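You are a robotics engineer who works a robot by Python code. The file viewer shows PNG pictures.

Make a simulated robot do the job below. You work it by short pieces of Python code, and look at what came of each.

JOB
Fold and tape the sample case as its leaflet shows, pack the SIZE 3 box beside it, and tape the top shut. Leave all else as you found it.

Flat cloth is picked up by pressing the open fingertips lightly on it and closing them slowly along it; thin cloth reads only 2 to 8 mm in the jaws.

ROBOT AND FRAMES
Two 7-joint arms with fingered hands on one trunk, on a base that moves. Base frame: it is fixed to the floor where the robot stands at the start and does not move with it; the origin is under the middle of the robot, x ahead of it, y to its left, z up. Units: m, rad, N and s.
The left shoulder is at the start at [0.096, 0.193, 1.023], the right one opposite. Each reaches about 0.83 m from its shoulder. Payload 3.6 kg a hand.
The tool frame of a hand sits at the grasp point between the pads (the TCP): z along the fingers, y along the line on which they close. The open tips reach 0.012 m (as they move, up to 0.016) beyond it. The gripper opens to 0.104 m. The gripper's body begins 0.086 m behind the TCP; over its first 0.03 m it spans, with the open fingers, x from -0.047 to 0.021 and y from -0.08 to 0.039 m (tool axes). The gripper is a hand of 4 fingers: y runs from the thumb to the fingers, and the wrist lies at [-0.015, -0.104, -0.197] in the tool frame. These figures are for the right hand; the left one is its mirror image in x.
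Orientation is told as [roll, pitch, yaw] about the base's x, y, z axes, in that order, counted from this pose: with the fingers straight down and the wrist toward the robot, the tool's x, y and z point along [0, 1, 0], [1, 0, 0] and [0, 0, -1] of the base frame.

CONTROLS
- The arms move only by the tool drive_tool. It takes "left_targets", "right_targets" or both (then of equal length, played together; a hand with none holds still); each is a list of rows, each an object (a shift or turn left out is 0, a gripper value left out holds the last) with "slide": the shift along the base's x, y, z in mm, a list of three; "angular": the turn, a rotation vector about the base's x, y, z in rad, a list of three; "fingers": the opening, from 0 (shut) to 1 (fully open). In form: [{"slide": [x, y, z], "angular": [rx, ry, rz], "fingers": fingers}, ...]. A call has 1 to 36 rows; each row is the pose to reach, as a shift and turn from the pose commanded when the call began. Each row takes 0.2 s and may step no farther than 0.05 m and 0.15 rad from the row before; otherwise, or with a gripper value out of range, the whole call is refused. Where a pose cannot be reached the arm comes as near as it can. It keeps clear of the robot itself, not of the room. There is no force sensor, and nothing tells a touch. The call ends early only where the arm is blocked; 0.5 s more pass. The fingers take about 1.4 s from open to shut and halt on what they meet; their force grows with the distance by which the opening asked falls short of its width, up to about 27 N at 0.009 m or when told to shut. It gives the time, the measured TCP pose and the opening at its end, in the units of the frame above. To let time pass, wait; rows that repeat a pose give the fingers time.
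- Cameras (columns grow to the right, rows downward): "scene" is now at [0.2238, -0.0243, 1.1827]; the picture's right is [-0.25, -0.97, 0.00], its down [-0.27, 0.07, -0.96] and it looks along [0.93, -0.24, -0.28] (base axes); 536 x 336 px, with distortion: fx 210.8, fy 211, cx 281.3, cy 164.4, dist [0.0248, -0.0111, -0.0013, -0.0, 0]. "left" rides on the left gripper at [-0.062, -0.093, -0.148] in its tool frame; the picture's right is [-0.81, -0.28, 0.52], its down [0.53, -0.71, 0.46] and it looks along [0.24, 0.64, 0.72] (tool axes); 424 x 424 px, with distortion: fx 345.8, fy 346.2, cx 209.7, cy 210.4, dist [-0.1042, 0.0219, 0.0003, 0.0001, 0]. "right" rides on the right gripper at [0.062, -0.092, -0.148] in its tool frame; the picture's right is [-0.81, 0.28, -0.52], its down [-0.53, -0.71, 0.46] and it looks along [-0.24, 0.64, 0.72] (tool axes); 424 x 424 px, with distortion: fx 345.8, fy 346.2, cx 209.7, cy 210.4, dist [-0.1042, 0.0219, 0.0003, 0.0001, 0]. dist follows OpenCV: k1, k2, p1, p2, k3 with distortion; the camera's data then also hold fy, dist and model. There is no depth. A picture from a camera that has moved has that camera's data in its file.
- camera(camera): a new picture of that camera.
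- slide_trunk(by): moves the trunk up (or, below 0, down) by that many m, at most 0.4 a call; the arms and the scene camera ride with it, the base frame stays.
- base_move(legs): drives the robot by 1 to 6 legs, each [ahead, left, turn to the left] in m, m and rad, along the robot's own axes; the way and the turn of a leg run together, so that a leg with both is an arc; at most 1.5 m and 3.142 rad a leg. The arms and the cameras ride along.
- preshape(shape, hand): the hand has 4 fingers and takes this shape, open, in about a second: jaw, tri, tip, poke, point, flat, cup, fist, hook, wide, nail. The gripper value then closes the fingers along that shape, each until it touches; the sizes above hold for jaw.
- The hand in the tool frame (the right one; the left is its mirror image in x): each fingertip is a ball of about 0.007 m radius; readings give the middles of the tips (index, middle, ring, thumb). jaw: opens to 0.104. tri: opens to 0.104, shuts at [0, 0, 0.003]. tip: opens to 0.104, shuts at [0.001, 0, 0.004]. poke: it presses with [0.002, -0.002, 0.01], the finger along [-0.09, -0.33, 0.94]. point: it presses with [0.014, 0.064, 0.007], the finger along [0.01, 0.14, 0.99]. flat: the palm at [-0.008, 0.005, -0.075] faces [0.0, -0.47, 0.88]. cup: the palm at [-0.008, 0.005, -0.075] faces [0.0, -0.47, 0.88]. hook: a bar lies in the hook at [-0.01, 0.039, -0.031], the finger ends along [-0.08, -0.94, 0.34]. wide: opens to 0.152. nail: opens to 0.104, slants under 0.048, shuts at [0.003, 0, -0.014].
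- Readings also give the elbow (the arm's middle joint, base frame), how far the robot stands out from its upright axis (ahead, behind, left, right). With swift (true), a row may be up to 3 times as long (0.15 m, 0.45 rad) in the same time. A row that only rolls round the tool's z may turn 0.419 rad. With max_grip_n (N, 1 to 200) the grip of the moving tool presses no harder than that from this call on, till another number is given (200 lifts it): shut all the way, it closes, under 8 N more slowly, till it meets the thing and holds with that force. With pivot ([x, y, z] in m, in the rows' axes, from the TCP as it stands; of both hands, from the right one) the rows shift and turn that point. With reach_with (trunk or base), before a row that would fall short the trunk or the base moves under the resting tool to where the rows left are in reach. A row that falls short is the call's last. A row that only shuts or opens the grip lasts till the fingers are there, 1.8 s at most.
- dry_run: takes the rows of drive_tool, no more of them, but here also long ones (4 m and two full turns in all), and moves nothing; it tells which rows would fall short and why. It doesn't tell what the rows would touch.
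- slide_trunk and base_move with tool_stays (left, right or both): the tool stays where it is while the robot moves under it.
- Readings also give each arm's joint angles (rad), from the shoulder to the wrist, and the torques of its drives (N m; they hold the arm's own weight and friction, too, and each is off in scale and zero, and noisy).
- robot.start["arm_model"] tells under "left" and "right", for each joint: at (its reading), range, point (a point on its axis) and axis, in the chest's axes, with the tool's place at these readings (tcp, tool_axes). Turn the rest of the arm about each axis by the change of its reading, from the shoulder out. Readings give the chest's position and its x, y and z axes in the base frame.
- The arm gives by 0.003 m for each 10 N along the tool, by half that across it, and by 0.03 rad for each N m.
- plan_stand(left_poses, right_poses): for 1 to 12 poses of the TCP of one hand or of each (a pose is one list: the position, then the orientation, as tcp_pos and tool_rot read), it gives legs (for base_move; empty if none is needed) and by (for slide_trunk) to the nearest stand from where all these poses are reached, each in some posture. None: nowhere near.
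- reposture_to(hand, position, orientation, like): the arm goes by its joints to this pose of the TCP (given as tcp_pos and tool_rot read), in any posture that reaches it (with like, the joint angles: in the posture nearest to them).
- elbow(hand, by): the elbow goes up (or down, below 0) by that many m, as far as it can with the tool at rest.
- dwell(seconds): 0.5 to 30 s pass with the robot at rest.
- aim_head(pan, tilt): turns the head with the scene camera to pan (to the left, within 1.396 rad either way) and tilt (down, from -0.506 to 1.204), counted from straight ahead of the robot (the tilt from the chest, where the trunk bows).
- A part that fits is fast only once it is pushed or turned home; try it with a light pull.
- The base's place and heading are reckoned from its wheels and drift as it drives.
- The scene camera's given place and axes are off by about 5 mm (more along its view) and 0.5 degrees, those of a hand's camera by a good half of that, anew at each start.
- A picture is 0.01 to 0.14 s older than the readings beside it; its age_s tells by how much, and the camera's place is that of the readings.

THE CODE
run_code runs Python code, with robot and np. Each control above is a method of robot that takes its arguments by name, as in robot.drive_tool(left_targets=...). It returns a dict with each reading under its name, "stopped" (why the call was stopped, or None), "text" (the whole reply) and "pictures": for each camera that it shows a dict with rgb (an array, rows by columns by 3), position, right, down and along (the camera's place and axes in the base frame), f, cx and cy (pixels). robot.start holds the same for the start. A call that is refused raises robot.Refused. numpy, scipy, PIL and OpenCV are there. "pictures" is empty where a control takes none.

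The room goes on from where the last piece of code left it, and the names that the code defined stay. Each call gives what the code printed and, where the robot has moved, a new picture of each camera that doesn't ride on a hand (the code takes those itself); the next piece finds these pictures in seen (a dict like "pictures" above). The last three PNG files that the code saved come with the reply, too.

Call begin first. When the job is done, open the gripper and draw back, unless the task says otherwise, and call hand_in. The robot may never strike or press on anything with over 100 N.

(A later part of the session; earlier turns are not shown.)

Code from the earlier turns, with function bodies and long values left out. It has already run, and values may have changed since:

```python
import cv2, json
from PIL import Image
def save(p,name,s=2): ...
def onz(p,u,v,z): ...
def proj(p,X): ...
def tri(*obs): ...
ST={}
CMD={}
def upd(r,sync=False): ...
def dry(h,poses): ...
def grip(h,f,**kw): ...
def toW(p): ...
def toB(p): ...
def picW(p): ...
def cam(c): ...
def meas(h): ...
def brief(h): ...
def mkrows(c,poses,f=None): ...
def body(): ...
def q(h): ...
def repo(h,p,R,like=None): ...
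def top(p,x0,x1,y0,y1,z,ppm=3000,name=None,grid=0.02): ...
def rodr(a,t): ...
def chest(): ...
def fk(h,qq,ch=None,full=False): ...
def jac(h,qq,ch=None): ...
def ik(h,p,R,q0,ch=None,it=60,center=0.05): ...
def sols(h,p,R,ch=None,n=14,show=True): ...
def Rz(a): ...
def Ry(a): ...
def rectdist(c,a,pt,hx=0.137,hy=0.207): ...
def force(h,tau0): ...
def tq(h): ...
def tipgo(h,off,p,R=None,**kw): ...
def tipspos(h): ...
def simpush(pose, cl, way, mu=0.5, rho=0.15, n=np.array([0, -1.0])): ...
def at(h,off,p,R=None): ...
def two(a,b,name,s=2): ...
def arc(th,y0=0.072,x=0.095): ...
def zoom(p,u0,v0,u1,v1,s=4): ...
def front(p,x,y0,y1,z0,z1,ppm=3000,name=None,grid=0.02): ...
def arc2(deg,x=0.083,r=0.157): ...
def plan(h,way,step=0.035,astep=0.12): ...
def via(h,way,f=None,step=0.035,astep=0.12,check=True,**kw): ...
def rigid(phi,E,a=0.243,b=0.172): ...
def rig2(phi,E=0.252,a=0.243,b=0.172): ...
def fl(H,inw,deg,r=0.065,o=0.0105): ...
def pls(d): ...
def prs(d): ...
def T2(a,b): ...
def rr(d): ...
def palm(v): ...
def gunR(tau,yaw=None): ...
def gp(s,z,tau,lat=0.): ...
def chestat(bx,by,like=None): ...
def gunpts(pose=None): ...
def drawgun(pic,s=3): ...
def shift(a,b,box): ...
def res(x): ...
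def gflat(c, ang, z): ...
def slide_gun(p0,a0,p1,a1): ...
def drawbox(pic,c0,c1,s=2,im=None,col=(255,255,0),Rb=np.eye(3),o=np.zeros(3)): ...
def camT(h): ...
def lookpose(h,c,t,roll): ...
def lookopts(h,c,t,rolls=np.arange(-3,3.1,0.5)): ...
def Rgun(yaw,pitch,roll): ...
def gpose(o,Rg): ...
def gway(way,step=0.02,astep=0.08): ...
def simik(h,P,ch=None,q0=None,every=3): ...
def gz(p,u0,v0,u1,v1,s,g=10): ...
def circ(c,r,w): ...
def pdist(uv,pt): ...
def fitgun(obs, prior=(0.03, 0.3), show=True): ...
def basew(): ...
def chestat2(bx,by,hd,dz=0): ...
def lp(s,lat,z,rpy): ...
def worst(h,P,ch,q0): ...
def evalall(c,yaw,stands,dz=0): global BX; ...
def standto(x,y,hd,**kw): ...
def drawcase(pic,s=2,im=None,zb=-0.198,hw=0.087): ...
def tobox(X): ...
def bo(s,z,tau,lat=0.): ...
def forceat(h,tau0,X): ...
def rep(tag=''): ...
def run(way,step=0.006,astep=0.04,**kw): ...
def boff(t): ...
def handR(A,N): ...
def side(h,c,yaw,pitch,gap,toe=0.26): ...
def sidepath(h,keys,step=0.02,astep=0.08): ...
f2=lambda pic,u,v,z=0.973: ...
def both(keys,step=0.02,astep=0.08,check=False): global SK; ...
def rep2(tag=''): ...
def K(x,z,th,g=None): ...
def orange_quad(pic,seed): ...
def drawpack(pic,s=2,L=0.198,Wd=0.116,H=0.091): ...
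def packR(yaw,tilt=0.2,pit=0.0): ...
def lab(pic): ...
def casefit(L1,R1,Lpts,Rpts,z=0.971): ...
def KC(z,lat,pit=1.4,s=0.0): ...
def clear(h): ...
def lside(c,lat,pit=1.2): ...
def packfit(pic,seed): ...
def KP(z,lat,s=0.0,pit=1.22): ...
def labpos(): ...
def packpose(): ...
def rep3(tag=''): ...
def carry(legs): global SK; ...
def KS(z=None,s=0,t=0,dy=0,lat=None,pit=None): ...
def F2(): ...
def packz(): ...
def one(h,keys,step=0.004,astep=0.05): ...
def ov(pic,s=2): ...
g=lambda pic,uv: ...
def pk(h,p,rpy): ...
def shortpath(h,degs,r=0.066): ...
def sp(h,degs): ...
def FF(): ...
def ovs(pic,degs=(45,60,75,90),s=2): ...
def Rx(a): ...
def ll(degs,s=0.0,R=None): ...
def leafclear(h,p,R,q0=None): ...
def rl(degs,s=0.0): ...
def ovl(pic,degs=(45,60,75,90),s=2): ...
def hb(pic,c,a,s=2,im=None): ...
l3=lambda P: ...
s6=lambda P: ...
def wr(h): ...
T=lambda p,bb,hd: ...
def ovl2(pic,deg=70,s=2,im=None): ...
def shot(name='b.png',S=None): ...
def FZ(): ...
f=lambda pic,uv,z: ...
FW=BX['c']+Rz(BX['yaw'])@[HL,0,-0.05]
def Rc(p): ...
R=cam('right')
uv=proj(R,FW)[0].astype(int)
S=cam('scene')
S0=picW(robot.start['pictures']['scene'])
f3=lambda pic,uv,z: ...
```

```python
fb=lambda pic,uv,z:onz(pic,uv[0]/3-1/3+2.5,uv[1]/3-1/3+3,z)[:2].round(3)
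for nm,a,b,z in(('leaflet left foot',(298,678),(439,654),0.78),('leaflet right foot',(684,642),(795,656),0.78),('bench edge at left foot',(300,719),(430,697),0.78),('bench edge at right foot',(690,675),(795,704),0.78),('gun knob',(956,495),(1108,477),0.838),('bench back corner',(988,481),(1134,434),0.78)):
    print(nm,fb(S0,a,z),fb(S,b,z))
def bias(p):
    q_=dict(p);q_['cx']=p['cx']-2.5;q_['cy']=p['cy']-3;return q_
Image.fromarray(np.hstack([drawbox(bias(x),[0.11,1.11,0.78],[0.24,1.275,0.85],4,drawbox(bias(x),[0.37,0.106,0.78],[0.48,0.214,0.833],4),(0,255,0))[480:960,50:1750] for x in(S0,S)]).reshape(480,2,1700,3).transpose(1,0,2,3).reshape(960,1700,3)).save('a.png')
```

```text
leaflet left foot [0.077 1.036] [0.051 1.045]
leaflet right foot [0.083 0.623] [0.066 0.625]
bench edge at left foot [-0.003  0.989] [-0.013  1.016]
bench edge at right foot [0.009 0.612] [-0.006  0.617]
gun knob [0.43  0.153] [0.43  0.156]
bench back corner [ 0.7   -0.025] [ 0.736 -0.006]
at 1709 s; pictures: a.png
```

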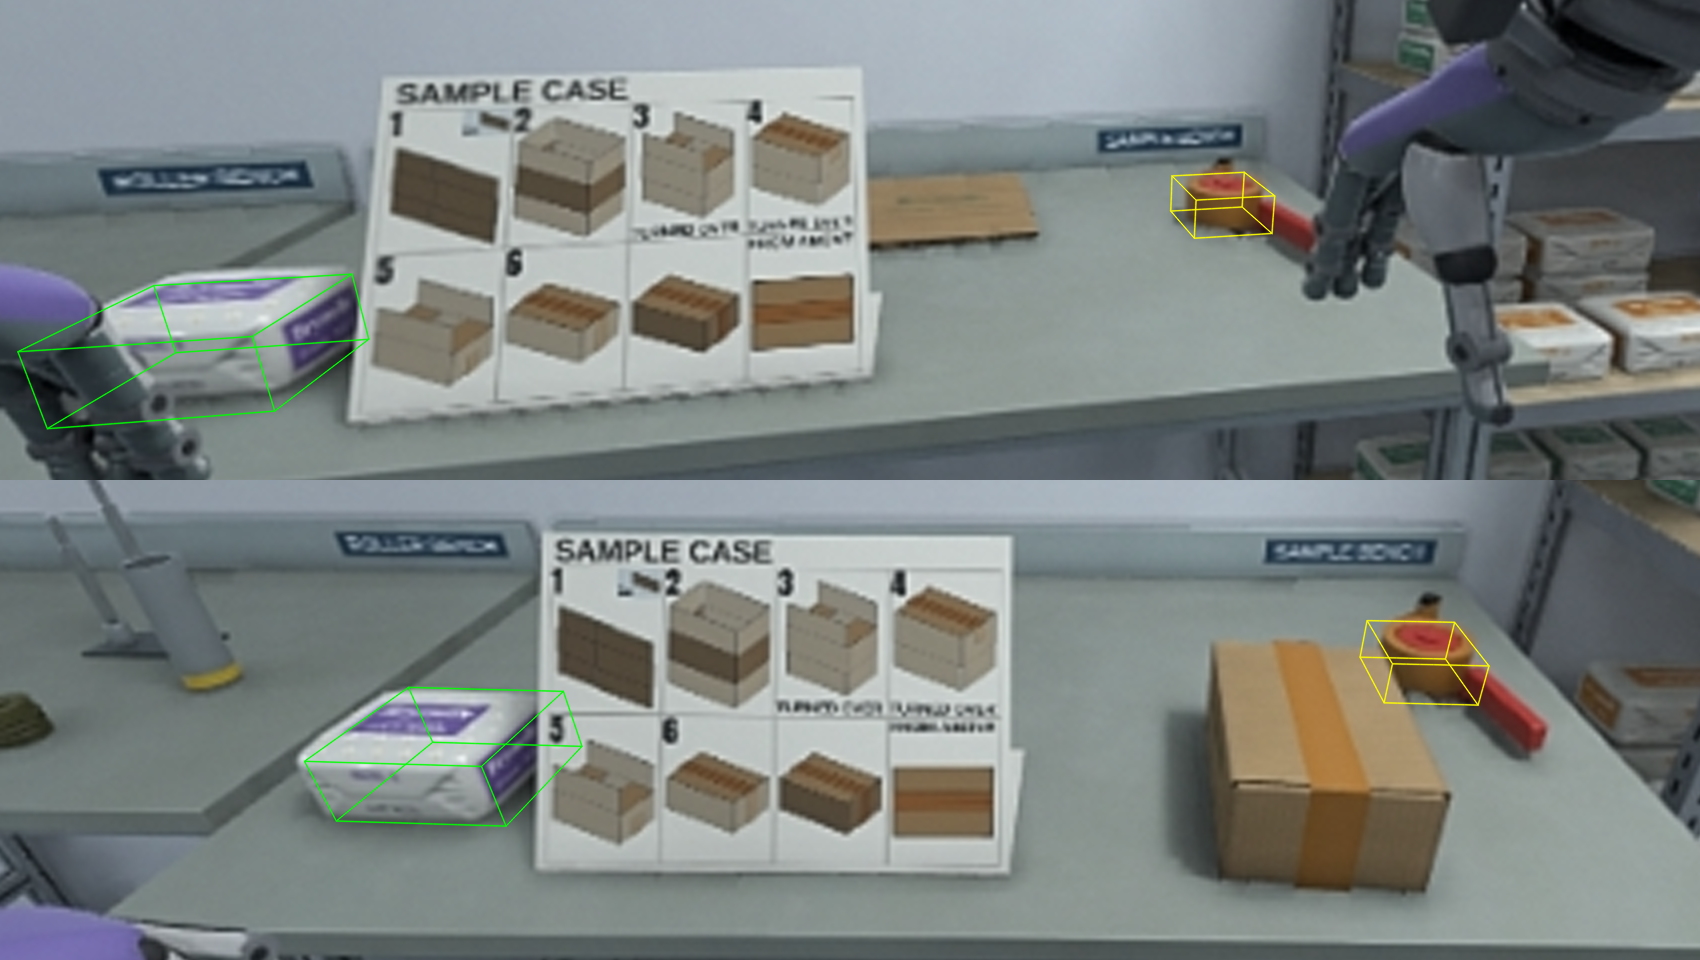

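Request:
hand_in()

```text
Handed in.
```

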